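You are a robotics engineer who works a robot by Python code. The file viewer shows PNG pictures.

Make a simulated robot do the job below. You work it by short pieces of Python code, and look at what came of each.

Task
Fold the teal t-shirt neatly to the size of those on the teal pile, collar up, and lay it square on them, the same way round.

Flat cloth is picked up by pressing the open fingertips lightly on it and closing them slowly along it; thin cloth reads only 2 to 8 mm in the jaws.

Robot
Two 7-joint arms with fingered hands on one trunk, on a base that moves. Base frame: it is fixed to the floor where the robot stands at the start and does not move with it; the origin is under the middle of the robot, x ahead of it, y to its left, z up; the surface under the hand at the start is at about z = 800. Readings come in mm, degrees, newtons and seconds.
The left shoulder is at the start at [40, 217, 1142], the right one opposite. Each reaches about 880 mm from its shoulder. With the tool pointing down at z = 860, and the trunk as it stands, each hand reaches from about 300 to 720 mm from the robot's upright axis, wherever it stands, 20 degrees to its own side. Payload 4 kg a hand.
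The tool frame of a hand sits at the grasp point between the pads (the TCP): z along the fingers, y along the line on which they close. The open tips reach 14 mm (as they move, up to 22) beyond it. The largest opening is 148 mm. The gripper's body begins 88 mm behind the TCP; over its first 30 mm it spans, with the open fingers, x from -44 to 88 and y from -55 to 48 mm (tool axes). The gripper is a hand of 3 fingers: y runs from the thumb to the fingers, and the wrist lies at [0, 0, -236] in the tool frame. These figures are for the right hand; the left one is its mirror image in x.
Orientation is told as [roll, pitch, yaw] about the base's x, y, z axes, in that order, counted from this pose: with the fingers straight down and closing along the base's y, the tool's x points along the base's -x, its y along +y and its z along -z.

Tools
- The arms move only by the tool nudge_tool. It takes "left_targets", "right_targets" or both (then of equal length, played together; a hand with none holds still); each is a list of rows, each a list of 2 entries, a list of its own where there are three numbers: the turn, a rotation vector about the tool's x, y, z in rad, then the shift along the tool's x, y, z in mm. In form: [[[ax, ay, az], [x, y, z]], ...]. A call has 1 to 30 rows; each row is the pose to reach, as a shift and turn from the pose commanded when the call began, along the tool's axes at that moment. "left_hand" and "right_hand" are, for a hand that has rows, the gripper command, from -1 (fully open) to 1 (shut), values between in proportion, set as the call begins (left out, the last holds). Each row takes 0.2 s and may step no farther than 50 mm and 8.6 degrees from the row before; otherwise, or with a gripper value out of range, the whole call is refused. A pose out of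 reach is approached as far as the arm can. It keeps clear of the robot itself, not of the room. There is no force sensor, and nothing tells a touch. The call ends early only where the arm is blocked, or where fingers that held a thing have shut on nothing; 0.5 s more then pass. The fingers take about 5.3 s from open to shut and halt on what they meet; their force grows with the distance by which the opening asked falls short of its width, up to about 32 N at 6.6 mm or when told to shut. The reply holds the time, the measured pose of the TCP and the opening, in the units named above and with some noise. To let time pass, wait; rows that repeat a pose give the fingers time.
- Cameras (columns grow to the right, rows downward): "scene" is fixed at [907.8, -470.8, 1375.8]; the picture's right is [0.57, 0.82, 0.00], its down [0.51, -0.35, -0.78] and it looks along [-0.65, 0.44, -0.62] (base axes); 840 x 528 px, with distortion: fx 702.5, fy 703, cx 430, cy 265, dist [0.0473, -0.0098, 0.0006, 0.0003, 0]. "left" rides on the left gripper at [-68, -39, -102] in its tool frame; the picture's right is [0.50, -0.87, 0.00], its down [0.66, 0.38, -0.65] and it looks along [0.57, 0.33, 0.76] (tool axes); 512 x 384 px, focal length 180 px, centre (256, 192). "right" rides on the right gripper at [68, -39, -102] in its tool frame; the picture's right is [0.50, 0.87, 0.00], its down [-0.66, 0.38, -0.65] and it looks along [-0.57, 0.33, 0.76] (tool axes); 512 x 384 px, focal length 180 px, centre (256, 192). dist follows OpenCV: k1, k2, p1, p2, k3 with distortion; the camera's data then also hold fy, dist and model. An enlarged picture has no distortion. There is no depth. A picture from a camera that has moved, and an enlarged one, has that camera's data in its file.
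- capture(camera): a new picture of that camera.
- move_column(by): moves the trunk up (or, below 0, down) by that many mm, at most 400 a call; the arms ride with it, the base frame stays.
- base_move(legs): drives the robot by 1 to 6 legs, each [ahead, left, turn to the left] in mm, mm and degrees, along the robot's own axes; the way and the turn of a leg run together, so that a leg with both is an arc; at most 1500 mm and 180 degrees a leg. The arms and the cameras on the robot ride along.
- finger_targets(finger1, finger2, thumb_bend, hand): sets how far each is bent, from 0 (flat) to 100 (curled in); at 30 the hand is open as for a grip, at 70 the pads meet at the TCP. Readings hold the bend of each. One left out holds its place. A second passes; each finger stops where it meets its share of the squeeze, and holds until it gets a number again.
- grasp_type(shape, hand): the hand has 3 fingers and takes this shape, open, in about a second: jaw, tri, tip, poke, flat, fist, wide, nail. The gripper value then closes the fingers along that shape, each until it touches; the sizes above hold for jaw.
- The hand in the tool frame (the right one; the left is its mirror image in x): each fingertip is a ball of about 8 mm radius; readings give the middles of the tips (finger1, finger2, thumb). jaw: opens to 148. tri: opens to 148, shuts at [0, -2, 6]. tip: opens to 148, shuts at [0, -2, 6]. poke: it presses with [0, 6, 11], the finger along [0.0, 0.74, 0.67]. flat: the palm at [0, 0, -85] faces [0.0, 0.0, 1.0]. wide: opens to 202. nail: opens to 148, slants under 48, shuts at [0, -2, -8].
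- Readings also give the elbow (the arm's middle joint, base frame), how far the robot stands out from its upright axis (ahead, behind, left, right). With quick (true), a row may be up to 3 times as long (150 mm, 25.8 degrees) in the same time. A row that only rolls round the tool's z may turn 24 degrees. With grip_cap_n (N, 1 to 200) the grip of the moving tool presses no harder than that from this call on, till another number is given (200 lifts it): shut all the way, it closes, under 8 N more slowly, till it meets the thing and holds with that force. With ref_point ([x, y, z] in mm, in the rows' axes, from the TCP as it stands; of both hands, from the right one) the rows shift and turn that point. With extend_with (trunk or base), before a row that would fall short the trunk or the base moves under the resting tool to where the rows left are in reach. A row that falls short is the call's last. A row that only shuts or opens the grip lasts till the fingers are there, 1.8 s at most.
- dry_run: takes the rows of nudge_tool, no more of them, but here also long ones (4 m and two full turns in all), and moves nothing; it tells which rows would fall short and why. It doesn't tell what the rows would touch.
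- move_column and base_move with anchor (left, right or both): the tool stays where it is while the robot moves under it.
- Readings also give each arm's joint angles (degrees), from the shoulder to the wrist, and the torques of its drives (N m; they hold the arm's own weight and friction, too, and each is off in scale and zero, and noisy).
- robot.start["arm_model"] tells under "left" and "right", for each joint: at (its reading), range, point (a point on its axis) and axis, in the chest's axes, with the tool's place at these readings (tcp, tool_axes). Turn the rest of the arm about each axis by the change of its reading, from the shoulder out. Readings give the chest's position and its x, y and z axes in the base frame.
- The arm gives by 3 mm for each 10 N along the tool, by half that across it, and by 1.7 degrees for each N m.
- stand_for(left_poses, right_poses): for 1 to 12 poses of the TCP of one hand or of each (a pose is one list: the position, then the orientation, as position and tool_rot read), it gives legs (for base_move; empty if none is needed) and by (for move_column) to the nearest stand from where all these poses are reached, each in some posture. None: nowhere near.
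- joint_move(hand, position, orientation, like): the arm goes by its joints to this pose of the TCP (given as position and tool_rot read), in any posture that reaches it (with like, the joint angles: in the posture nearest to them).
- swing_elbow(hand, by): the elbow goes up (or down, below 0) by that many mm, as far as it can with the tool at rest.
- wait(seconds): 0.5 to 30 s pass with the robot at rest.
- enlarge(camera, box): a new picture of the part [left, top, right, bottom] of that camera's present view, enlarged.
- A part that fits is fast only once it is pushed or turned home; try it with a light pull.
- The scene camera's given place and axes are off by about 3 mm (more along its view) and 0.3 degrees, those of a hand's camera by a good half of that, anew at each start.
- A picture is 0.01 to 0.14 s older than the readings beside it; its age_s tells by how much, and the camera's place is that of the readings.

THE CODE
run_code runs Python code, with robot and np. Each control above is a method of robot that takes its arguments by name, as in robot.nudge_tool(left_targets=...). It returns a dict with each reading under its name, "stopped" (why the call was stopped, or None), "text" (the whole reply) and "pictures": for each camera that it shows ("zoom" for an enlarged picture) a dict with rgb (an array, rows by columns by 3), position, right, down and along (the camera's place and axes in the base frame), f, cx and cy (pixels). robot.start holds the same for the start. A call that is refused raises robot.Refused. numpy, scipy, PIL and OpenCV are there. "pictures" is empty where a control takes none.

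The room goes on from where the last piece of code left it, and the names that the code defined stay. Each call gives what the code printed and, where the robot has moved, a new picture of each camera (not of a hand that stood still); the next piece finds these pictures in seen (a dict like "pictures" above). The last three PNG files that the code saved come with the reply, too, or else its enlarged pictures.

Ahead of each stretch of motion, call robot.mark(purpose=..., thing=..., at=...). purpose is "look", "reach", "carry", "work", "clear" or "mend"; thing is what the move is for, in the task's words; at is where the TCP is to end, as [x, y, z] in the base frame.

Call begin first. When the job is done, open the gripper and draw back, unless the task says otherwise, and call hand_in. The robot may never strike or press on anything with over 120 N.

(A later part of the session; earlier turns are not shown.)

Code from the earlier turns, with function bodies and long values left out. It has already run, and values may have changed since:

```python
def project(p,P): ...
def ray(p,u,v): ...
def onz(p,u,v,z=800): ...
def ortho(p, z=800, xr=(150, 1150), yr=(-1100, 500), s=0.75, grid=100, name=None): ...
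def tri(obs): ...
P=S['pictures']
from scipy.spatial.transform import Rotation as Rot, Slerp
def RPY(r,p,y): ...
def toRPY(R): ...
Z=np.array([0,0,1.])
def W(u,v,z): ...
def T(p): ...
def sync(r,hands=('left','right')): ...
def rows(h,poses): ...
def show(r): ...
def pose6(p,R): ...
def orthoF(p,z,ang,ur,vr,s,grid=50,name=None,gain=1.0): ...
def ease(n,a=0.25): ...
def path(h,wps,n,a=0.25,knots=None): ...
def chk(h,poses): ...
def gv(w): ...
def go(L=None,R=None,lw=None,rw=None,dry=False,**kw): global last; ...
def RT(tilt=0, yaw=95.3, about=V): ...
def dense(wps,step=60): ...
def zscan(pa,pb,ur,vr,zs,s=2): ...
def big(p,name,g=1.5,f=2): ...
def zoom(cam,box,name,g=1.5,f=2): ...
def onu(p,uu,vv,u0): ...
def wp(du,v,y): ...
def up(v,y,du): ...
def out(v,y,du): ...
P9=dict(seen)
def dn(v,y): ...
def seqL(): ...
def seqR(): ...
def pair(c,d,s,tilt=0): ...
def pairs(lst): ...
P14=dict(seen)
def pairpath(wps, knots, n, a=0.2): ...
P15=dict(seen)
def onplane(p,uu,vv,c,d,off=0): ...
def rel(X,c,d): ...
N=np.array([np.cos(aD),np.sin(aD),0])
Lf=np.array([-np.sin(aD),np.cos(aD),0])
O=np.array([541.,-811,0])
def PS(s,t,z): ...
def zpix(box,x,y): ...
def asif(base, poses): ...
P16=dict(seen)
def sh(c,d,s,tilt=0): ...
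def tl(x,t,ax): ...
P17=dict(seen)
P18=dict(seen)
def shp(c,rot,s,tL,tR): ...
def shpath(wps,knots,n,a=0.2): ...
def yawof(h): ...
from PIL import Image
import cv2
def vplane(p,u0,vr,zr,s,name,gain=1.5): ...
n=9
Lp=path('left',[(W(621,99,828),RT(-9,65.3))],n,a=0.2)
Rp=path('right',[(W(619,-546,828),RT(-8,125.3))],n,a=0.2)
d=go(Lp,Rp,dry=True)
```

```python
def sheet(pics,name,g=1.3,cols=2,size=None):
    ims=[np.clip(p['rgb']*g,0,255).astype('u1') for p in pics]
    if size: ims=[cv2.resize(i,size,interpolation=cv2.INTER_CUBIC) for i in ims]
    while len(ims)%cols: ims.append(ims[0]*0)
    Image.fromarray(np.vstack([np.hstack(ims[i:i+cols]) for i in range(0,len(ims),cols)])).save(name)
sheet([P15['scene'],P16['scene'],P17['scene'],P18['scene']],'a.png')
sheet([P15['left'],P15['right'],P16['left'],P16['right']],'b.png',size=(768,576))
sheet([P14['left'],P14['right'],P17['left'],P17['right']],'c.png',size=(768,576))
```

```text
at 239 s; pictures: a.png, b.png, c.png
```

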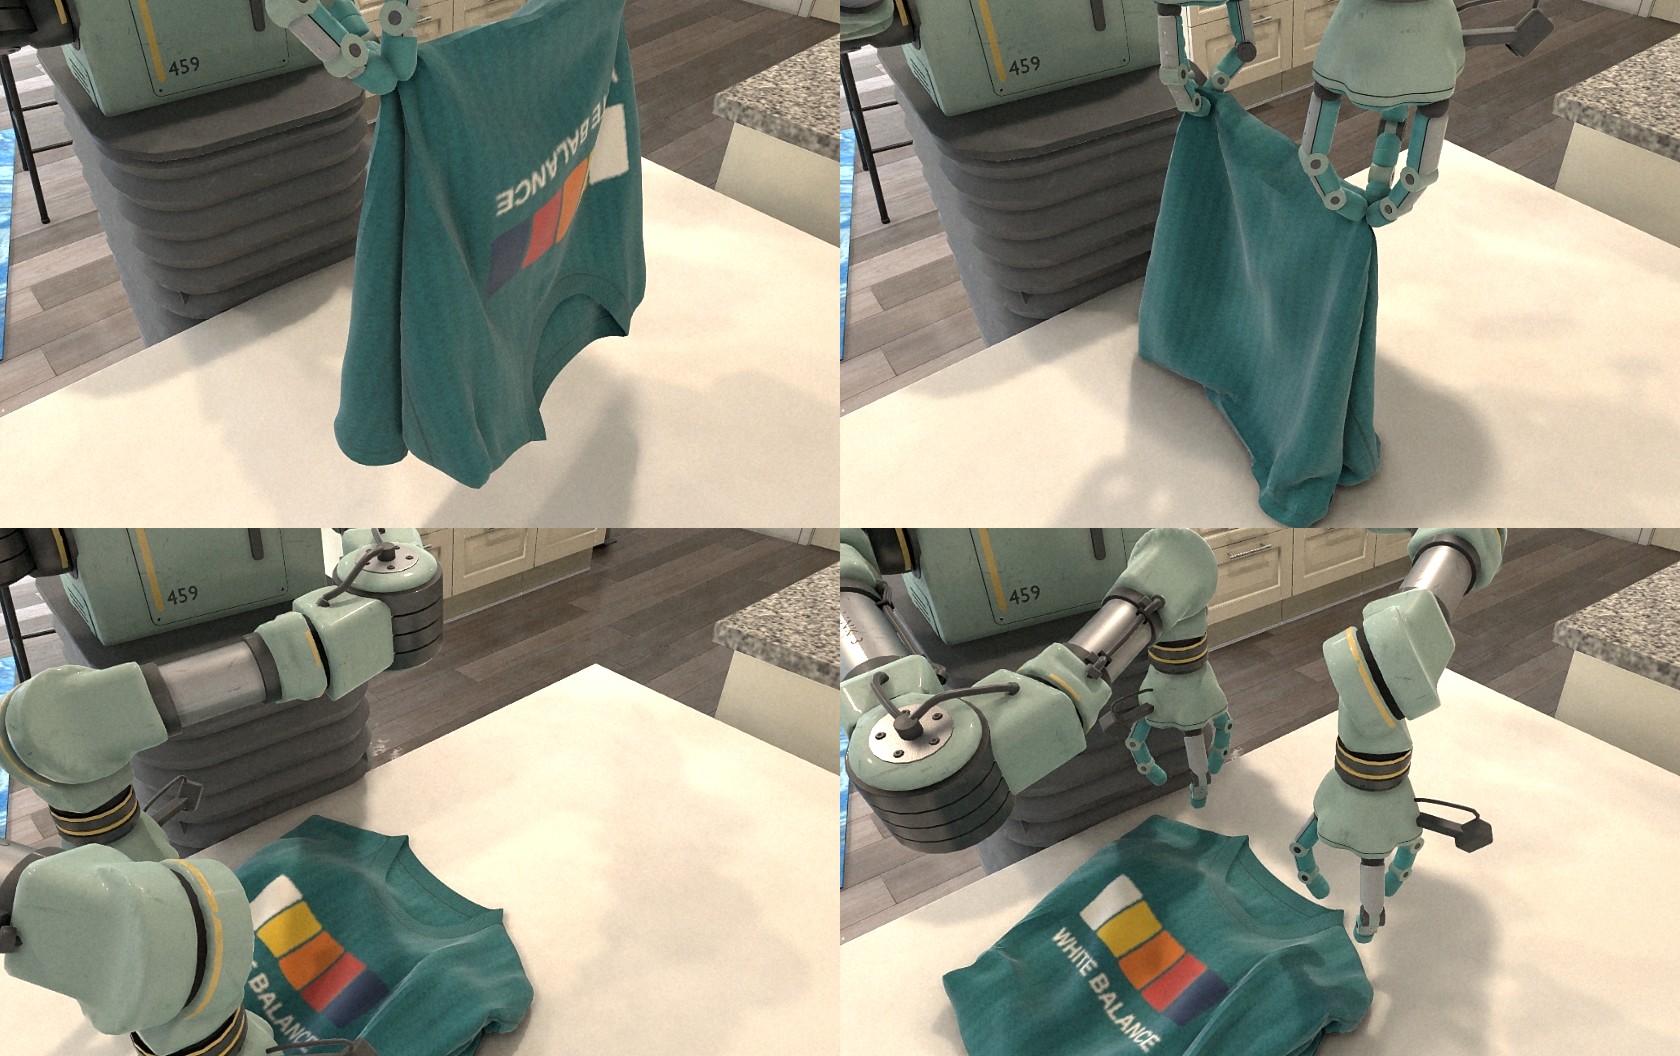

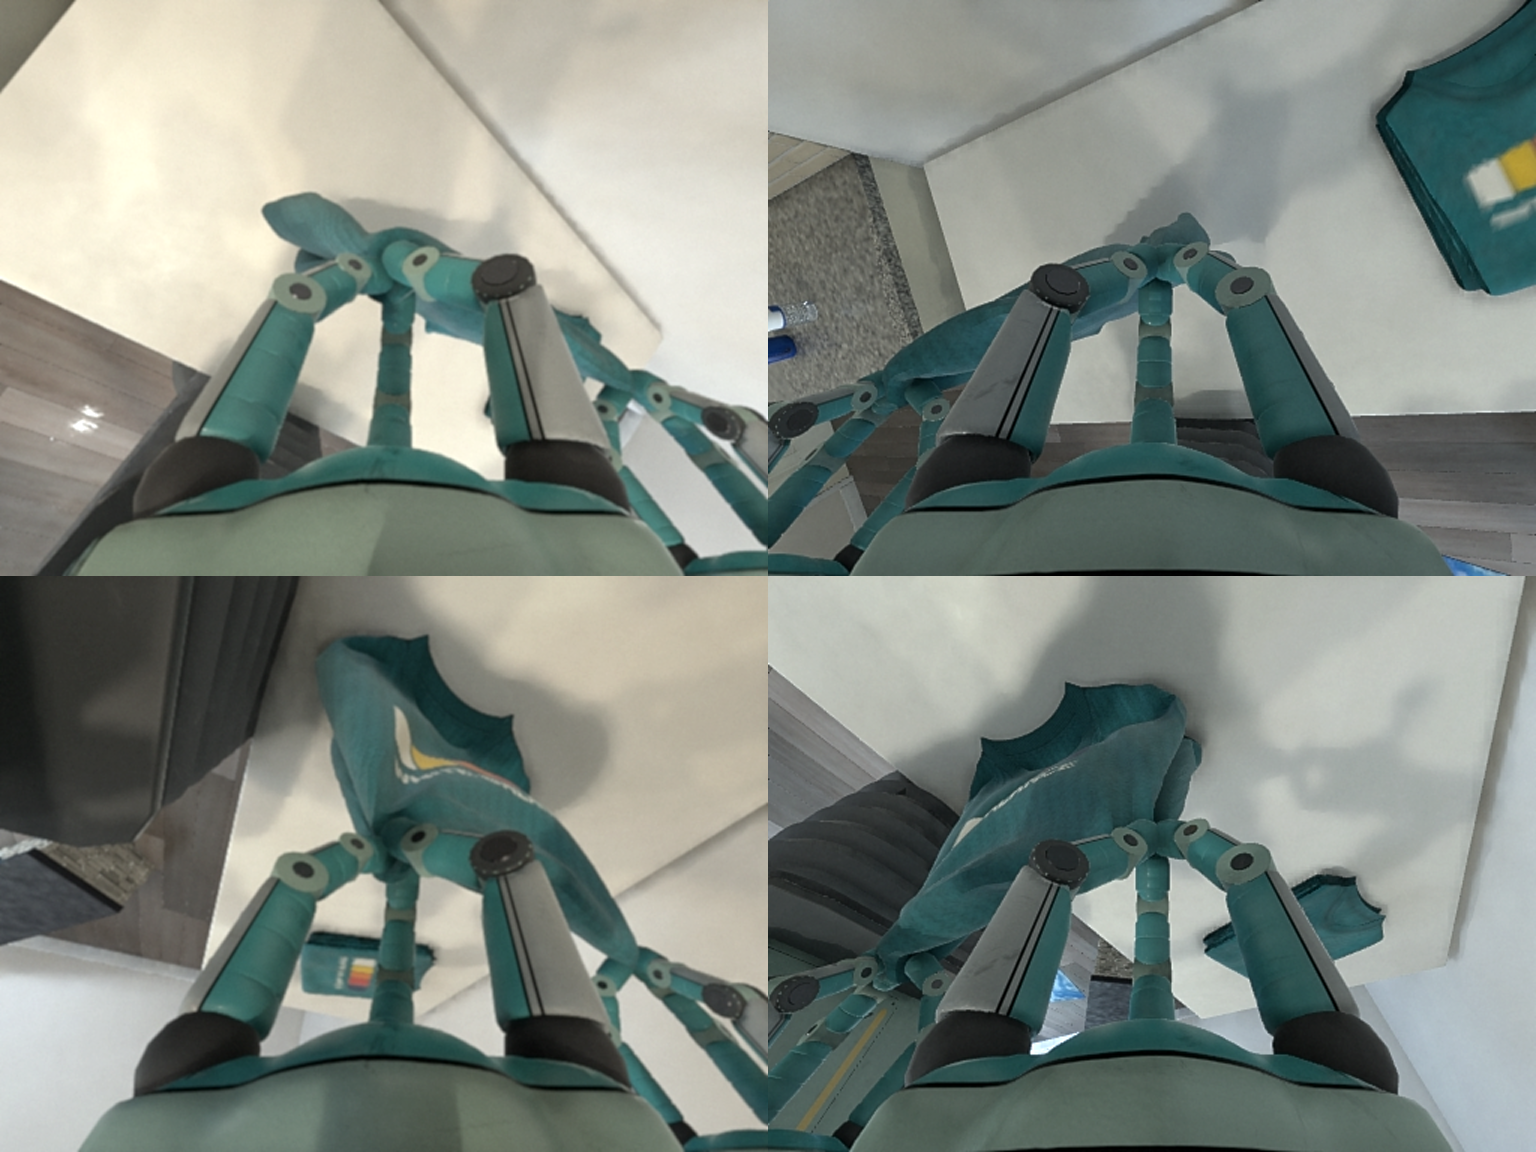

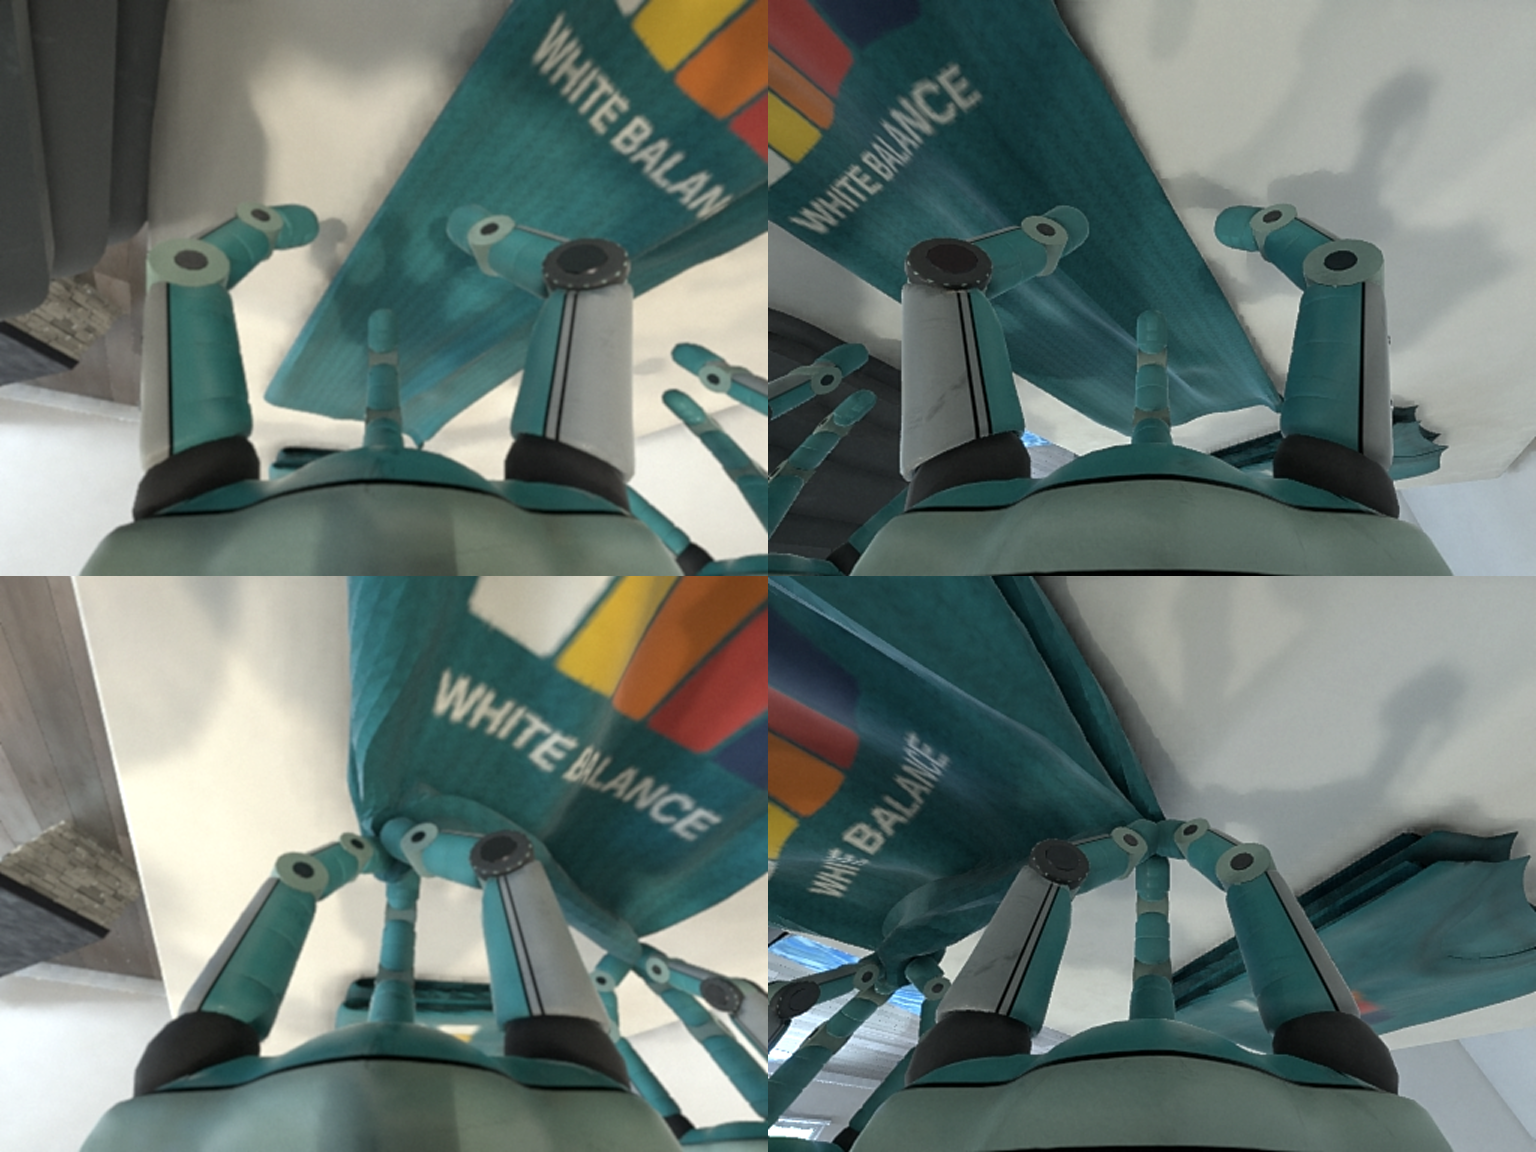

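```python
def pair2(c,d,s,tilt=0,roll=0,dy=0):
    # 2-jaw pair: thumbs point ahead (heading d); roll>0 leans the wrists outward; dy turns the hands toward the old 60/120 yaw
    a=np.radians(d); l=np.array([-np.sin(a),np.cos(a),0]); f=np.array([np.cos(a),np.sin(a),0]); c=np.asarray(c,float)
    Tl=Rot.from_rotvec(-np.radians(tilt)*l).as_matrix()
    RL=Tl@Rot.from_rotvec(-np.radians(roll)*f).as_matrix()@RPY(0,0,d+90-dy)
    RR=Tl@Rot.from_rotvec(np.radians(roll)*f).as_matrix()@RPY(0,0,d+90+dy)
    return (c+s*l,RL),(c-s*l,RR)
for roll in (0,6,12):
    a,b=pair2(W(480,-259,900),95.3,85,0,roll); a2,b2=pair2(W(480,-259,816),95.3,65,0,roll)
    print('roll',roll,'wrist L',T(a2[0]-236*a2[1][:,2]).round(),'R',T(b2[0]-236*b2[1][:,2]).round())
    n=24
    Lp=path('left',[(W(612,92,880),RT(-5,72)),(W(500,-70,945),RT(0,125)),a,a2],n,a=0.15,knots=[0,0.12,0.45,0.85,1])
    Rp=path('right',[(W(616,-540,880),RT(-5,128)),(W(595,-410,935),RT(0,155)),b,b2],n,a=0.15,knots=[0,0.12,0.45,0.85,1])
    d=go(Lp,Rp,dry=True)
```

```text
roll 0 wrist L [ 415. -259. 1052.] R [ 545. -259. 1052.]
{'left': (np.float64(37.7), np.float64(7.9)), 'right': (np.float64(27.8), np.float64(4.1))}
every row is in reach
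left fingertips at the last pose, as now bent (base frame): [[411.0, -239.0, 810.0], [468.0, -233.0, 812.0], [435.0, -187.0, 811.0]]
right fingertips at the last pose, as now bent (base frame): [[596.0, -220.0, 811.0], [539.0, -226.0, 811.0], [563.0, -173.0, 811.0]]
roll 6 wrist L [ 390. -259. 1051.] R [ 570. -259. 1051.]
{'left': (np.float64(37.7), np.float64(7.9)), 'right': (np.float64(27.8), np.float64(4.1))}
every row is in reach
left fingertips at the last pose, as now bent (base frame): [[412.0, -239.0, 808.0], [468.0, -233.0, 815.0], [435.0, -187.0, 811.0]]
right fingertips at the last pose, as now bent (base frame): [[595.0, -220.0, 808.0], [538.0, -226.0, 814.0], [562.0, -173.0, 811.0]]
roll 12 wrist L [ 366. -259. 1047.] R [ 594. -259. 1047.]
{'left': (np.float64(37.7), np.float64(7.9)), 'right': (np.float64(27.8), np.float64(4.1))}
every row is in reach
left fingertips at the last pose, as now bent (base frame): [[413.0, -239.0, 805.0], [468.0, -233.0, 818.0], [436.0, -187.0, 811.0]]
right fingertips at the last pose, as now bent (base frame): [[594.0, -220.0, 805.0], [538.0, -226.0, 817.0], [561.0, -173.0, 811.0]]
at 239 s; pictures: scene
```

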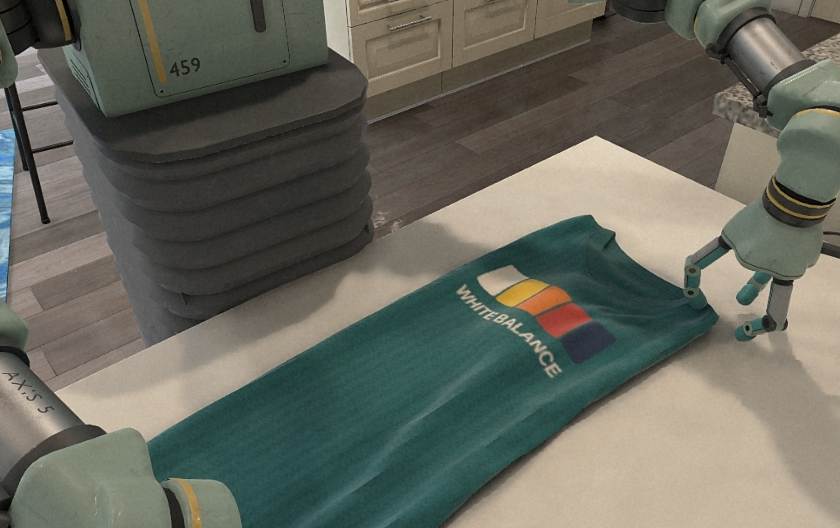

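```python
a,b=pair2(W(477,-257,895),95.3,80,0,5)
n=22
Lp=path('left',[(W(612,92,882),RT(-5,74)),(W(500,-70,945),RT(0,128)),a],n,a=0.18,knots=[0,0.13,0.54,1])
Rp=path('right',[(W(616,-540,882),RT(-5,130)),(W(595,-410,930),RT(0,156)),b],n,a=0.18,knots=[0,0.13,0.54,1])
d=go(Lp,Rp,dry=True)
if 'every row is in reach' in d['text']:
    robot.mark(purpose='reach',thing='teal t-shirt',at=Rp[-1][0].round().tolist())
    r=go(Lp,Rp)
    P26={c:robot.capture(camera=c)['pictures'][c] for c in('scene','left','right')}
    orthoF(P26['left'],815,5.3,(280,680),(-600,200),1.4,50,'a.png',1.3)
    orthoF(P26['right'],815,5.3,(280,680),(-600,200),1.4,50,'b.png',1.7)
    orthoF(P26['scene'],815,5.3,(280,680),(-600,200),1.4,50,'c.png',1.5)
```

```text
{'left': (np.float64(33.7), np.float64(7.3)), 'right': (np.float64(22.7), np.float64(3.6))}
every row is in reach
left fingertips at the last pose, as now bent (base frame): [[393.0, -239.0, 887.0], [450.0, -233.0, 893.0], [416.0, -187.0, 889.0]]
right fingertips at the last pose, as now bent (base frame): [[607.0, -217.0, 887.0], [550.0, -223.0, 892.0], [574.0, -170.0, 890.0]]
t 245.2 stopped None base [27.4, -222.4, -0.0] chest [35.6, -223.7, 1140.1]
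left [418.7, -220.0, 895.2] uvz [ 396.6 -257.7  895.2] [0.0, 5.2, -174.8] w 51.7 tips [[-27.7, 17.9, 6.3], [28.6, 15.7, 4.9], [0.1, -32.4, 6.5]] bend [57.0, 57.0, 56.0] 
   q [91.9, 14.3, -93.8, 118.7, -129.1, 106.7, 165.8] tq [17.39, 0.78, 5.96, 0.0, 0.19, -0.02, 0.05] elbow [431.0, 54.0, 1151.0]
right [577.9, -203.9, 895.6] uvz [ 556.6 -256.4  895.6] [-0.2, -4.9, -174.4] w 50.0 tips [[29.1, 16.6, 6.2], [-29.6, 16.7, 6.0], [-0.7, -34.5, 6.8]] bend [56.0, 56.0, 56.0] 
   q [94.9, 3.2, -100.9, 66.0, -109.1, 102.3, -66.1] tq [15.5, 0.22, 6.3, -0.04, 0.15, 0.39, -0.01] elbow [435.0, -432.0, 1166.0]
left meas-cmd [-0.3 -0.8  0.2]
right meas-cmd [-0.5  0.6  0.6]
at 245 s; pictures: scene, right, left, a.png, b.png, c.png
```

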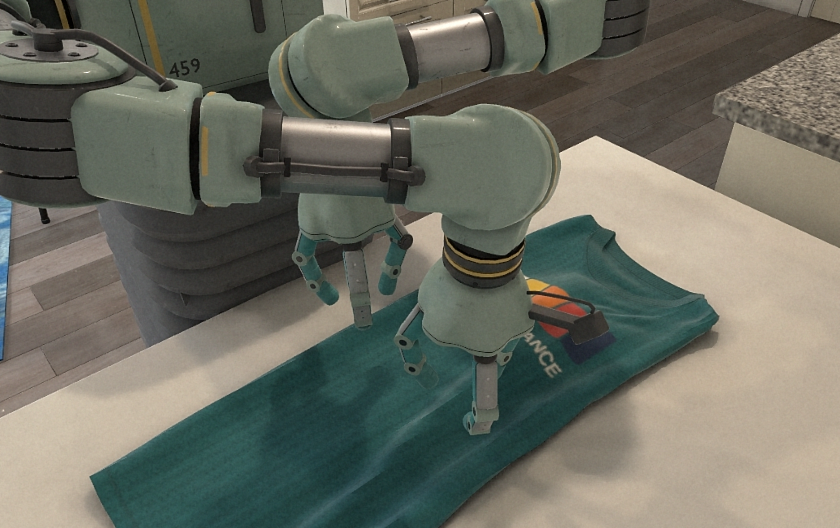

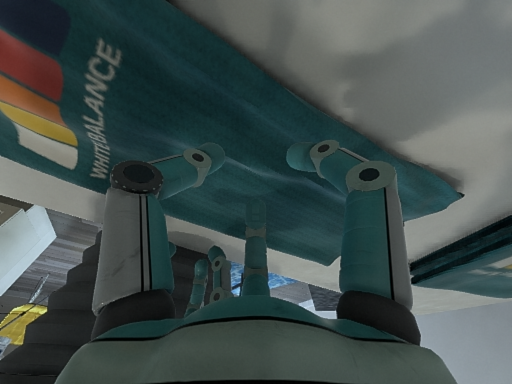

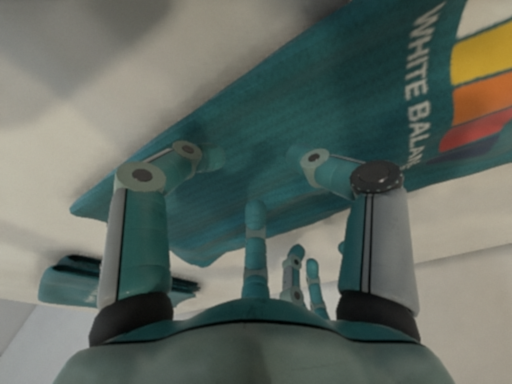

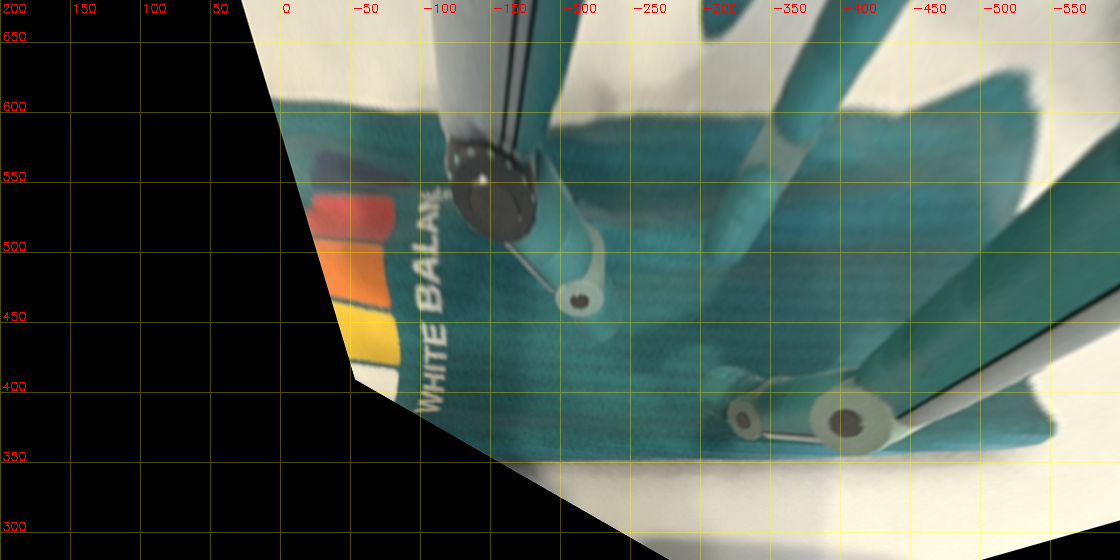

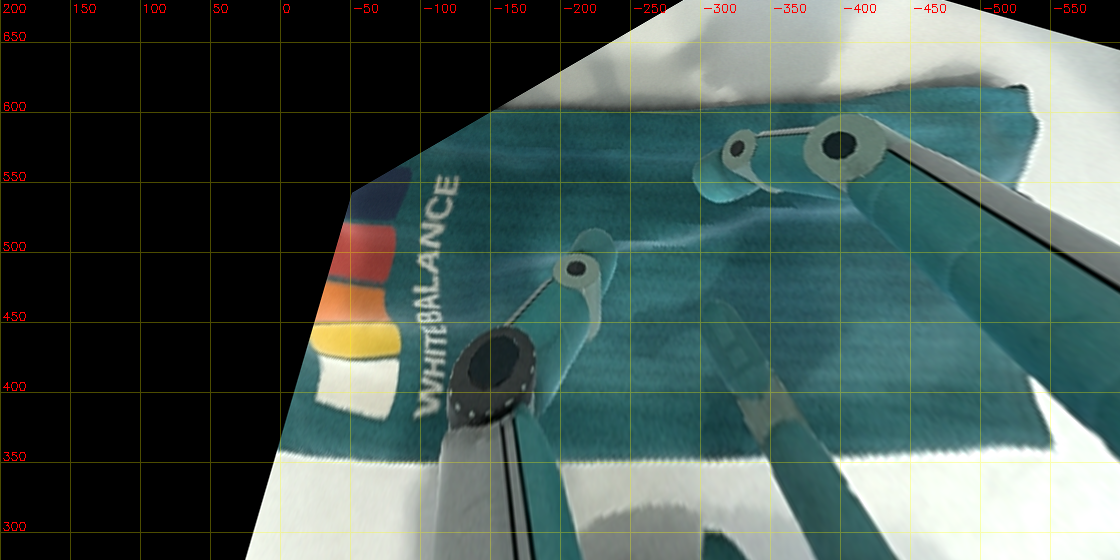

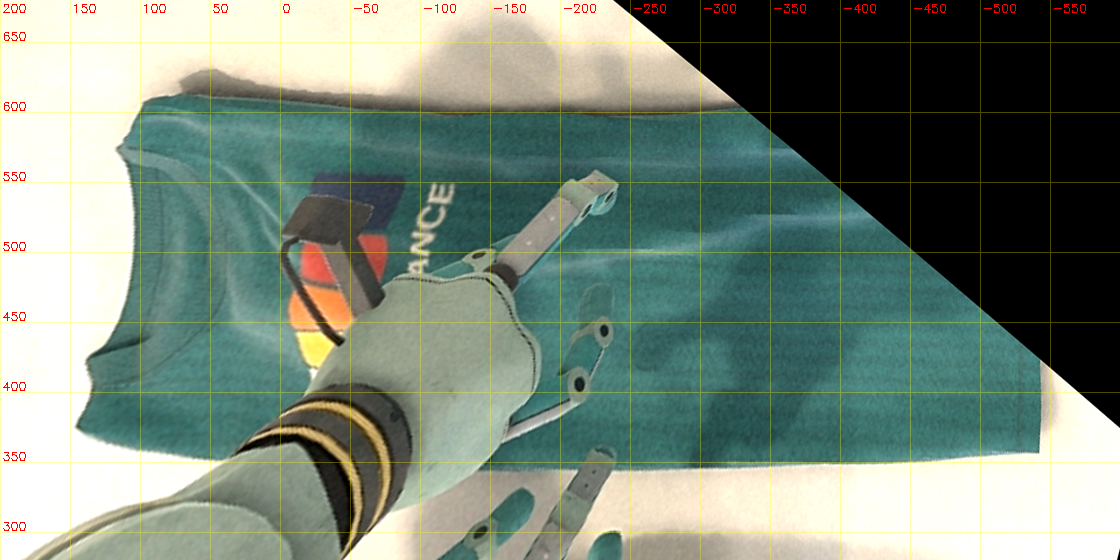

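```python
orthoF(P['scene'],803,5.3,(200,1000),(-600,250),1.3,50,'a.png',1.3)
orthoF(P9['right'],840,22.3,(150,620),(-1150,-750),2,50,'b.png',1.6)
z1=zoom('scene',[520,190,760,350],'c.png',1.9,1)
print(O@N,O@Lf)
```

```text
192.79951226868502 -955.6308639160611
at 245 s; pictures: a.png, b.png, c.png
```

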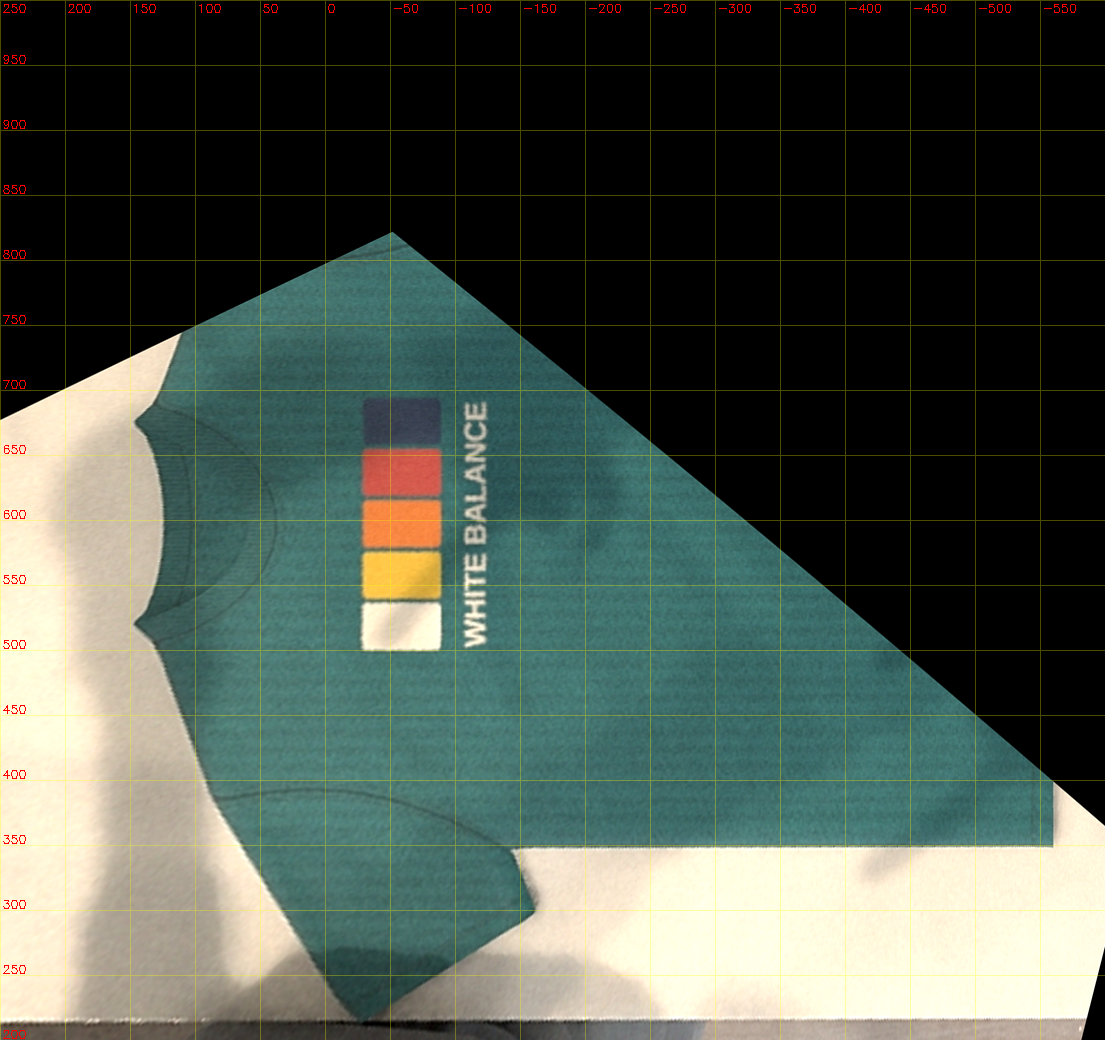

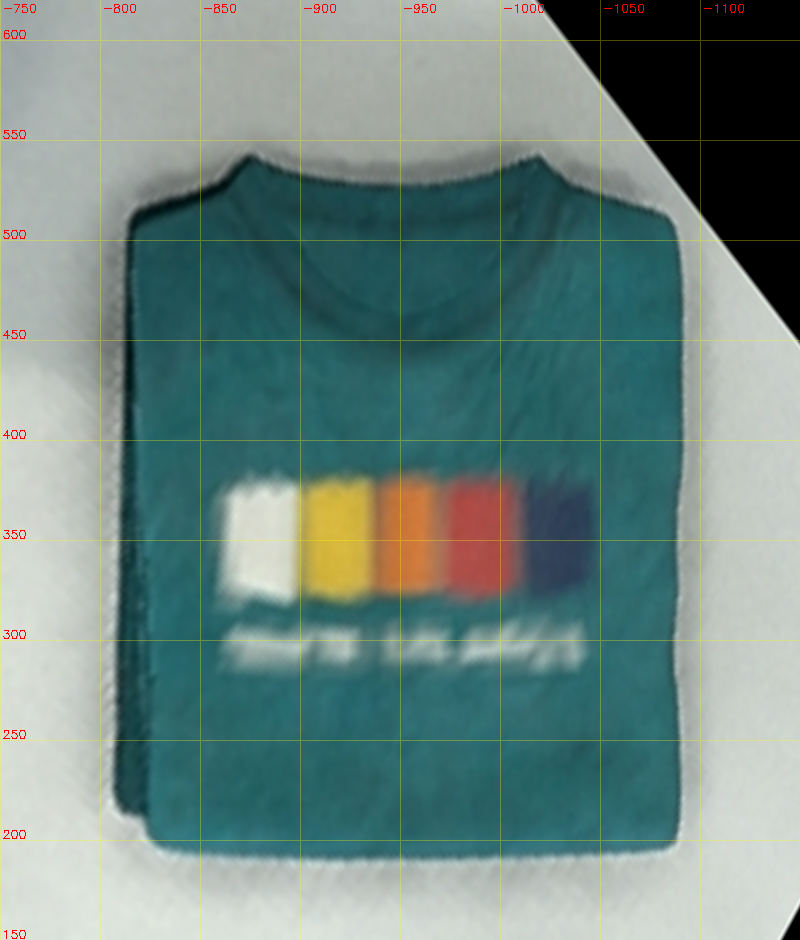

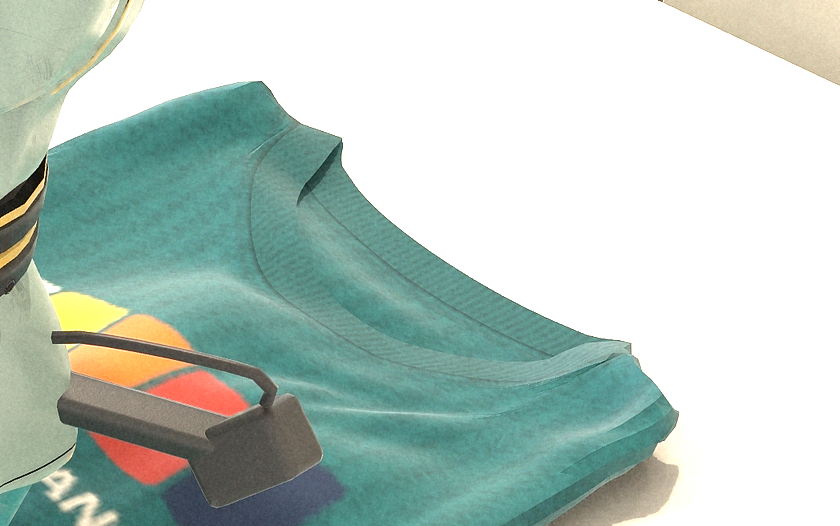

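```python
robot.mark(purpose='reach',thing='teal t-shirt',at=W(547,-254,816).round().tolist())
r=robot.finger_targets(finger1=68.5,finger2=68.5,thumb_bend=37,hand='left'); show(r)
r=robot.finger_targets(finger1=68.5,finger2=68.5,thumb_bend=37,hand='right'); show(r); last=r
```

```text
t 246.1 stopped None base [27.4, -222.4, -0.0] chest [35.6, -223.7, 1140.1]
left [418.7, -219.9, 895.2] uvz [ 396.6 -257.6  895.2] [0.0, 5.2, -174.8] w 61.2 tips [[-10.9, 6.6, 5.5], [10.3, 6.1, 5.9], [0.6, -69.6, 5.8]] bend [68.0, 68.0, 39.0] 
   q [91.9, 14.3, -93.8, 118.7, -129.1, 106.7, 165.8] tq [17.22, 0.92, 5.7, -0.03, 0.19, -0.01, 0.07] elbow [431.0, 54.0, 1151.0]
right [578.1, -203.9, 895.6] uvz [ 556.8 -256.4  895.6] [-0.2, -4.8, -174.4] w 50.0 tips [[29.1, 16.6, 6.2], [-29.6, 16.7, 6.0], [-0.7, -34.5, 6.8]] bend [56.0, 56.0, 56.0] 
   q [94.9, 3.2, -100.9, 66.0, -109.1, 102.3, -66.2] tq [16.24, 1.0, 6.44, 0.6, 0.0, 0.27, 0.02] elbow [435.0, -432.0, 1166.0]
t 247.0 stopped None base [27.4, -222.4, -0.0] chest [35.6, -223.7, 1140.1]
left [418.7, -220.0, 895.2] uvz [ 396.6 -257.7  895.2] [0.0, 5.2, -174.8] w 61.3 tips [[-9.6, 6.5, 5.6], [9.5, 5.6, 6.2], [0.6, -69.6, 5.8]] bend [68.0, 68.0, 39.0] 
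   q [91.9, 14.3, -93.8, 118.7, -129.1, 106.7, 165.8] tq [17.66, 0.72, 5.55, -0.25, 0.28, 0.04, 0.05] elbow [431.0, 54.0, 1151.0]
right [578.2, -204.0, 895.6] uvz [ 556.9 -256.5  895.6] [-0.2, -4.8, -174.4] w 61.5 tips [[10.5, 5.7, 6.3], [-11.1, 6.2, 6.1], [-0.2, -69.0, 5.1]] bend [67.0, 68.0, 39.0] 
   q [94.9, 3.2, -100.9, 66.0, -109.1, 102.3, -66.2] tq [15.59, 0.81, 6.49, 0.45, 0.02, 0.32, 0.07] elbow [435.0, -432.0, 1166.0]
at 247 s; pictures: scene, right, left
```

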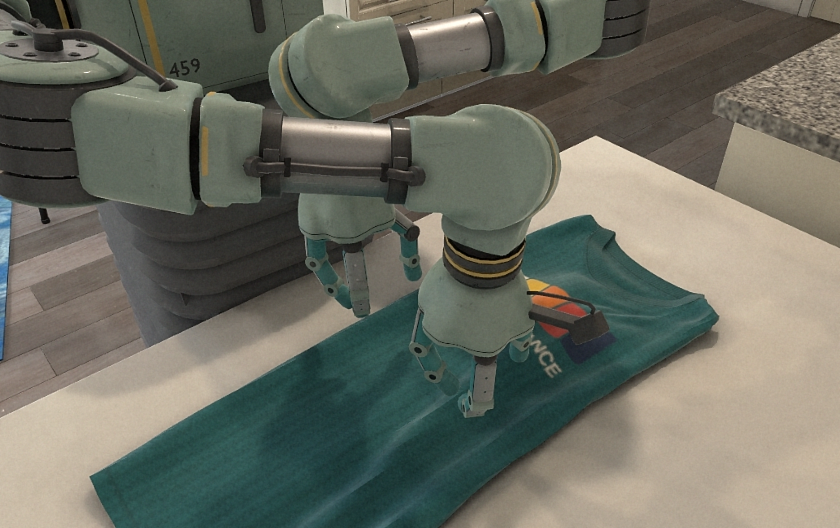

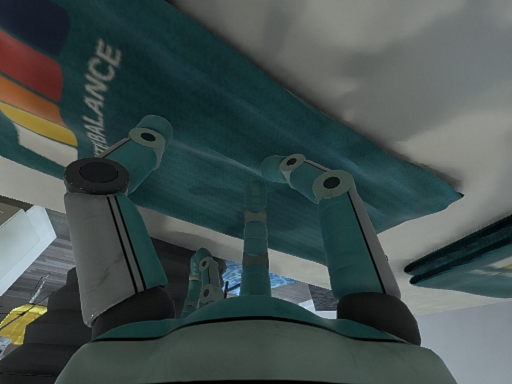

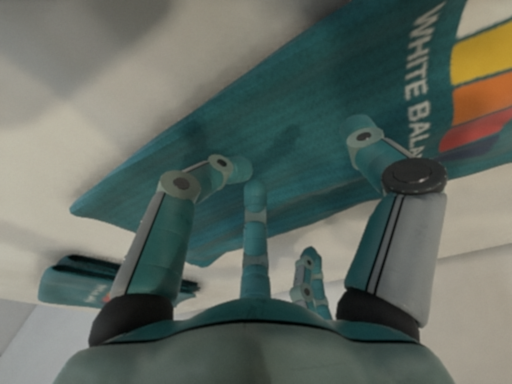

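```python
a,b=pair2(W(480,-250,816),95.3,67,-0.8,4)
a=(W(413,-248,816),a[1]); b=(W(547,-253,816),b[1])
n=10
Lp=path('left',[(a[0]+25*Z,a[1]),a],n,a=0.4,knots=[0,0.66,1])
Rp=path('right',[(b[0]+25*Z,b[1]),b],n,a=0.4,knots=[0,0.66,1])
for h,p in(('left',a),('right',b)): print(h,[T(p[0]+p[1]@np.array(t)).round(1) for t in last[h+'_fingertips']])
d=go(Lp,Rp,dry=True)
if 'every row is in reach' in d['text']:
    robot.mark(purpose='reach',thing='teal t-shirt',at=Rp[-1][0].round().tolist())
    r=go(Lp,Rp)
    z1=zoom('left',[190,100,400,260],'z1.png',1.5,2)
    z2=zoom('right',[110,100,320,260],'z2.png',2.2,2)
```

```text
left [array([ 403.8, -254.6,  809.8]), array([ 422.9, -253.7,  810.6]), array([ 414. , -178.5,  809.3])]
right [array([ 557. , -258.8,  809.1]), array([ 535.5, -259.3,  810.8]), array([ 546.4, -184.1,  810. ])]
{'left': (np.float64(14.0), np.float64(0.3)), 'right': (np.float64(13.6), np.float64(0.3))}
every row is in reach
left fingertips at the last pose, as now bent (base frame): [[426.0, -216.0, 810.0], [445.0, -214.0, 811.0], [429.0, -139.0, 809.0]]
right fingertips at the last pose, as now bent (base frame): [[578.0, -206.0, 810.0], [557.0, -208.0, 812.0], [560.0, -132.0, 810.0]]
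t 249.2 stopped None base [27.4, -222.4, -0.0] chest [35.1, -223.7, 1140.2]
left [434.0, -209.8, 819.1] uvz [ 412.8 -249.   819.1] [0.7, 4.4, -174.8] w 61.2 tips [[-9.6, 6.5, 5.6], [9.5, 5.6, 6.2], [0.6, -69.6, 5.8]] bend [68.0, 68.0, 39.0] 
   q [83.6, 16.5, -98.9, 114.6, -135.9, 100.4, 164.1] tq [15.93, 1.56, 4.41, 0.66, 0.05, -0.05, 0.06] elbow [426.0, 68.0, 1096.0]
right [567.3, -200.4, 819.1] uvz [ 546.4 -251.9  819.1] [0.6, -4.0, -174.5] w 61.3 tips [[10.1, 6.3, 6.4], [-10.0, 6.4, 6.3], [-1.3, -69.6, 6.0]] bend [68.0, 68.0, 39.0] 
   q [87.6, 2.7, -103.0, 67.4, -112.9, 95.1, -60.2] tq [13.91, -0.5, 5.98, 0.85, -0.07, 0.11, 0.12] elbow [435.0, -428.0, 1119.0]
left meas-cmd [-0.1 -1.   3.1]
right meas-cmd [-0.7  1.   3.1]
at 249 s; pictures: scene, right, left, z1.png, z2.png
```

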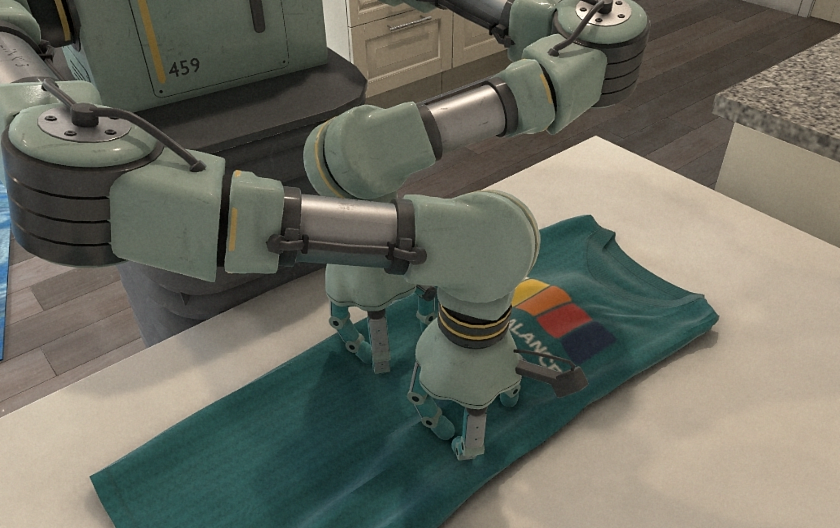

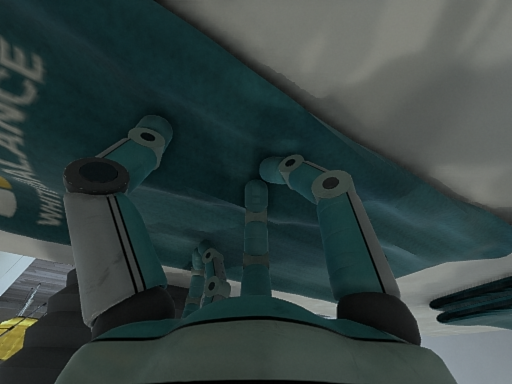

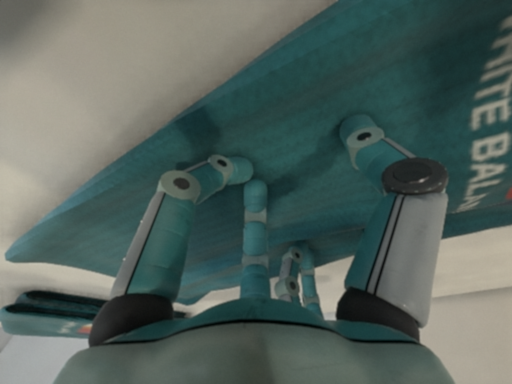

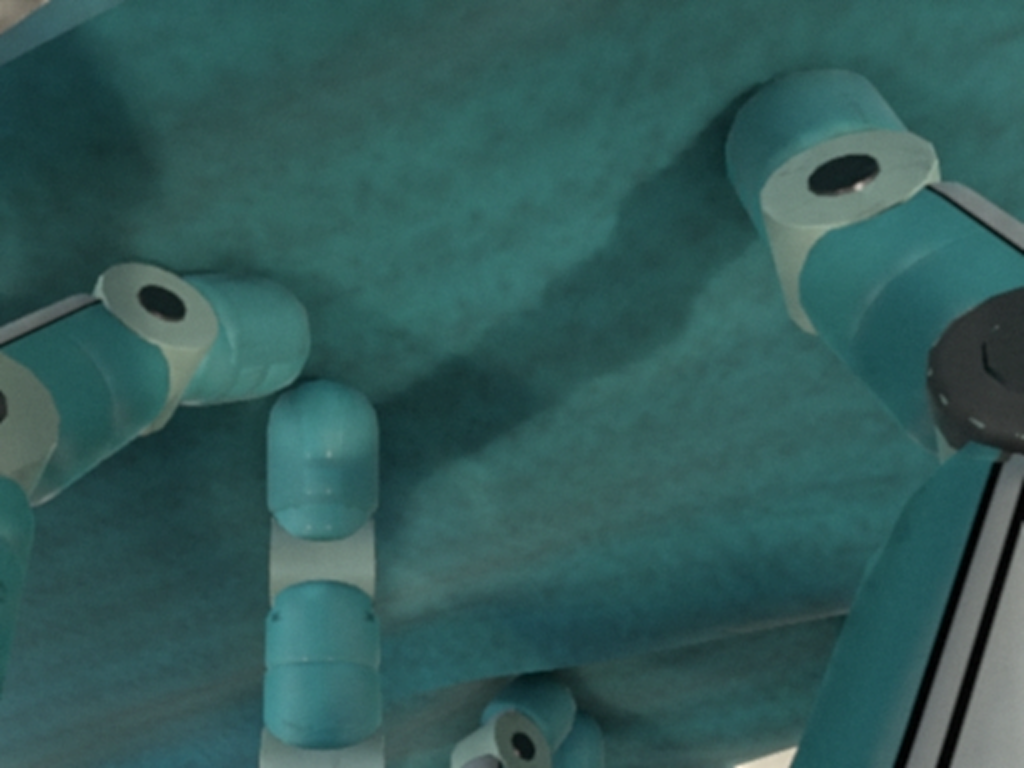

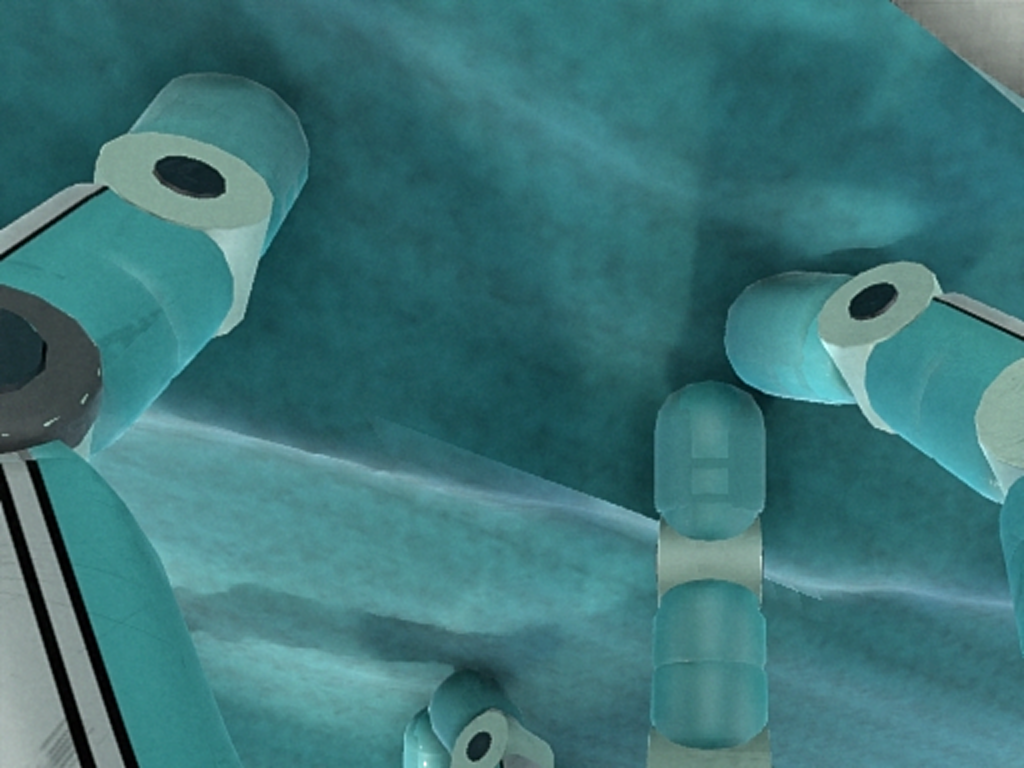

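```python
robot.mark(purpose='reach',thing='teal t-shirt',at=W(547,-253,819).round().tolist())
def brief(r):
    for h in('left','right'): print(r['clock'],h,T(r[h+'_position']).round(1),'w',r[h+'_width'],r[h+'_fingertips'],r[h+'_bend'])
for h,b_ in(('left',46),('right',50),('left',55),('right',57)):
    r=robot.finger_targets(thumb_bend=b_,hand=h); last=r
brief(r)
z1=zoom('left',[190,100,400,260],'z1.png',1.5,2)
z2=zoom('right',[110,100,320,260],'z2.png',2.2,2)
z3=zoom('scene',[300,280,600,500],'z3.png',1.8,1)
```

```text
253.3 left [ 413.1 -248.9  818.9] w 28.6 [[-8.9, 6.3, 5.5], [9.5, 5.6, 6.2], [-0.4, -37.3, 5.7]] [68.0, 68.0, 55.0]
253.3 right [ 546.6 -251.6  818.9] w 27.7 [[10.1, 6.3, 6.4], [-10.0, 6.4, 6.3], [0.3, -35.6, 6.1]] [68.0, 68.0, 55.0]
at 255 s; pictures: scene, right, left, z1.png, z2.png, z3.png
```

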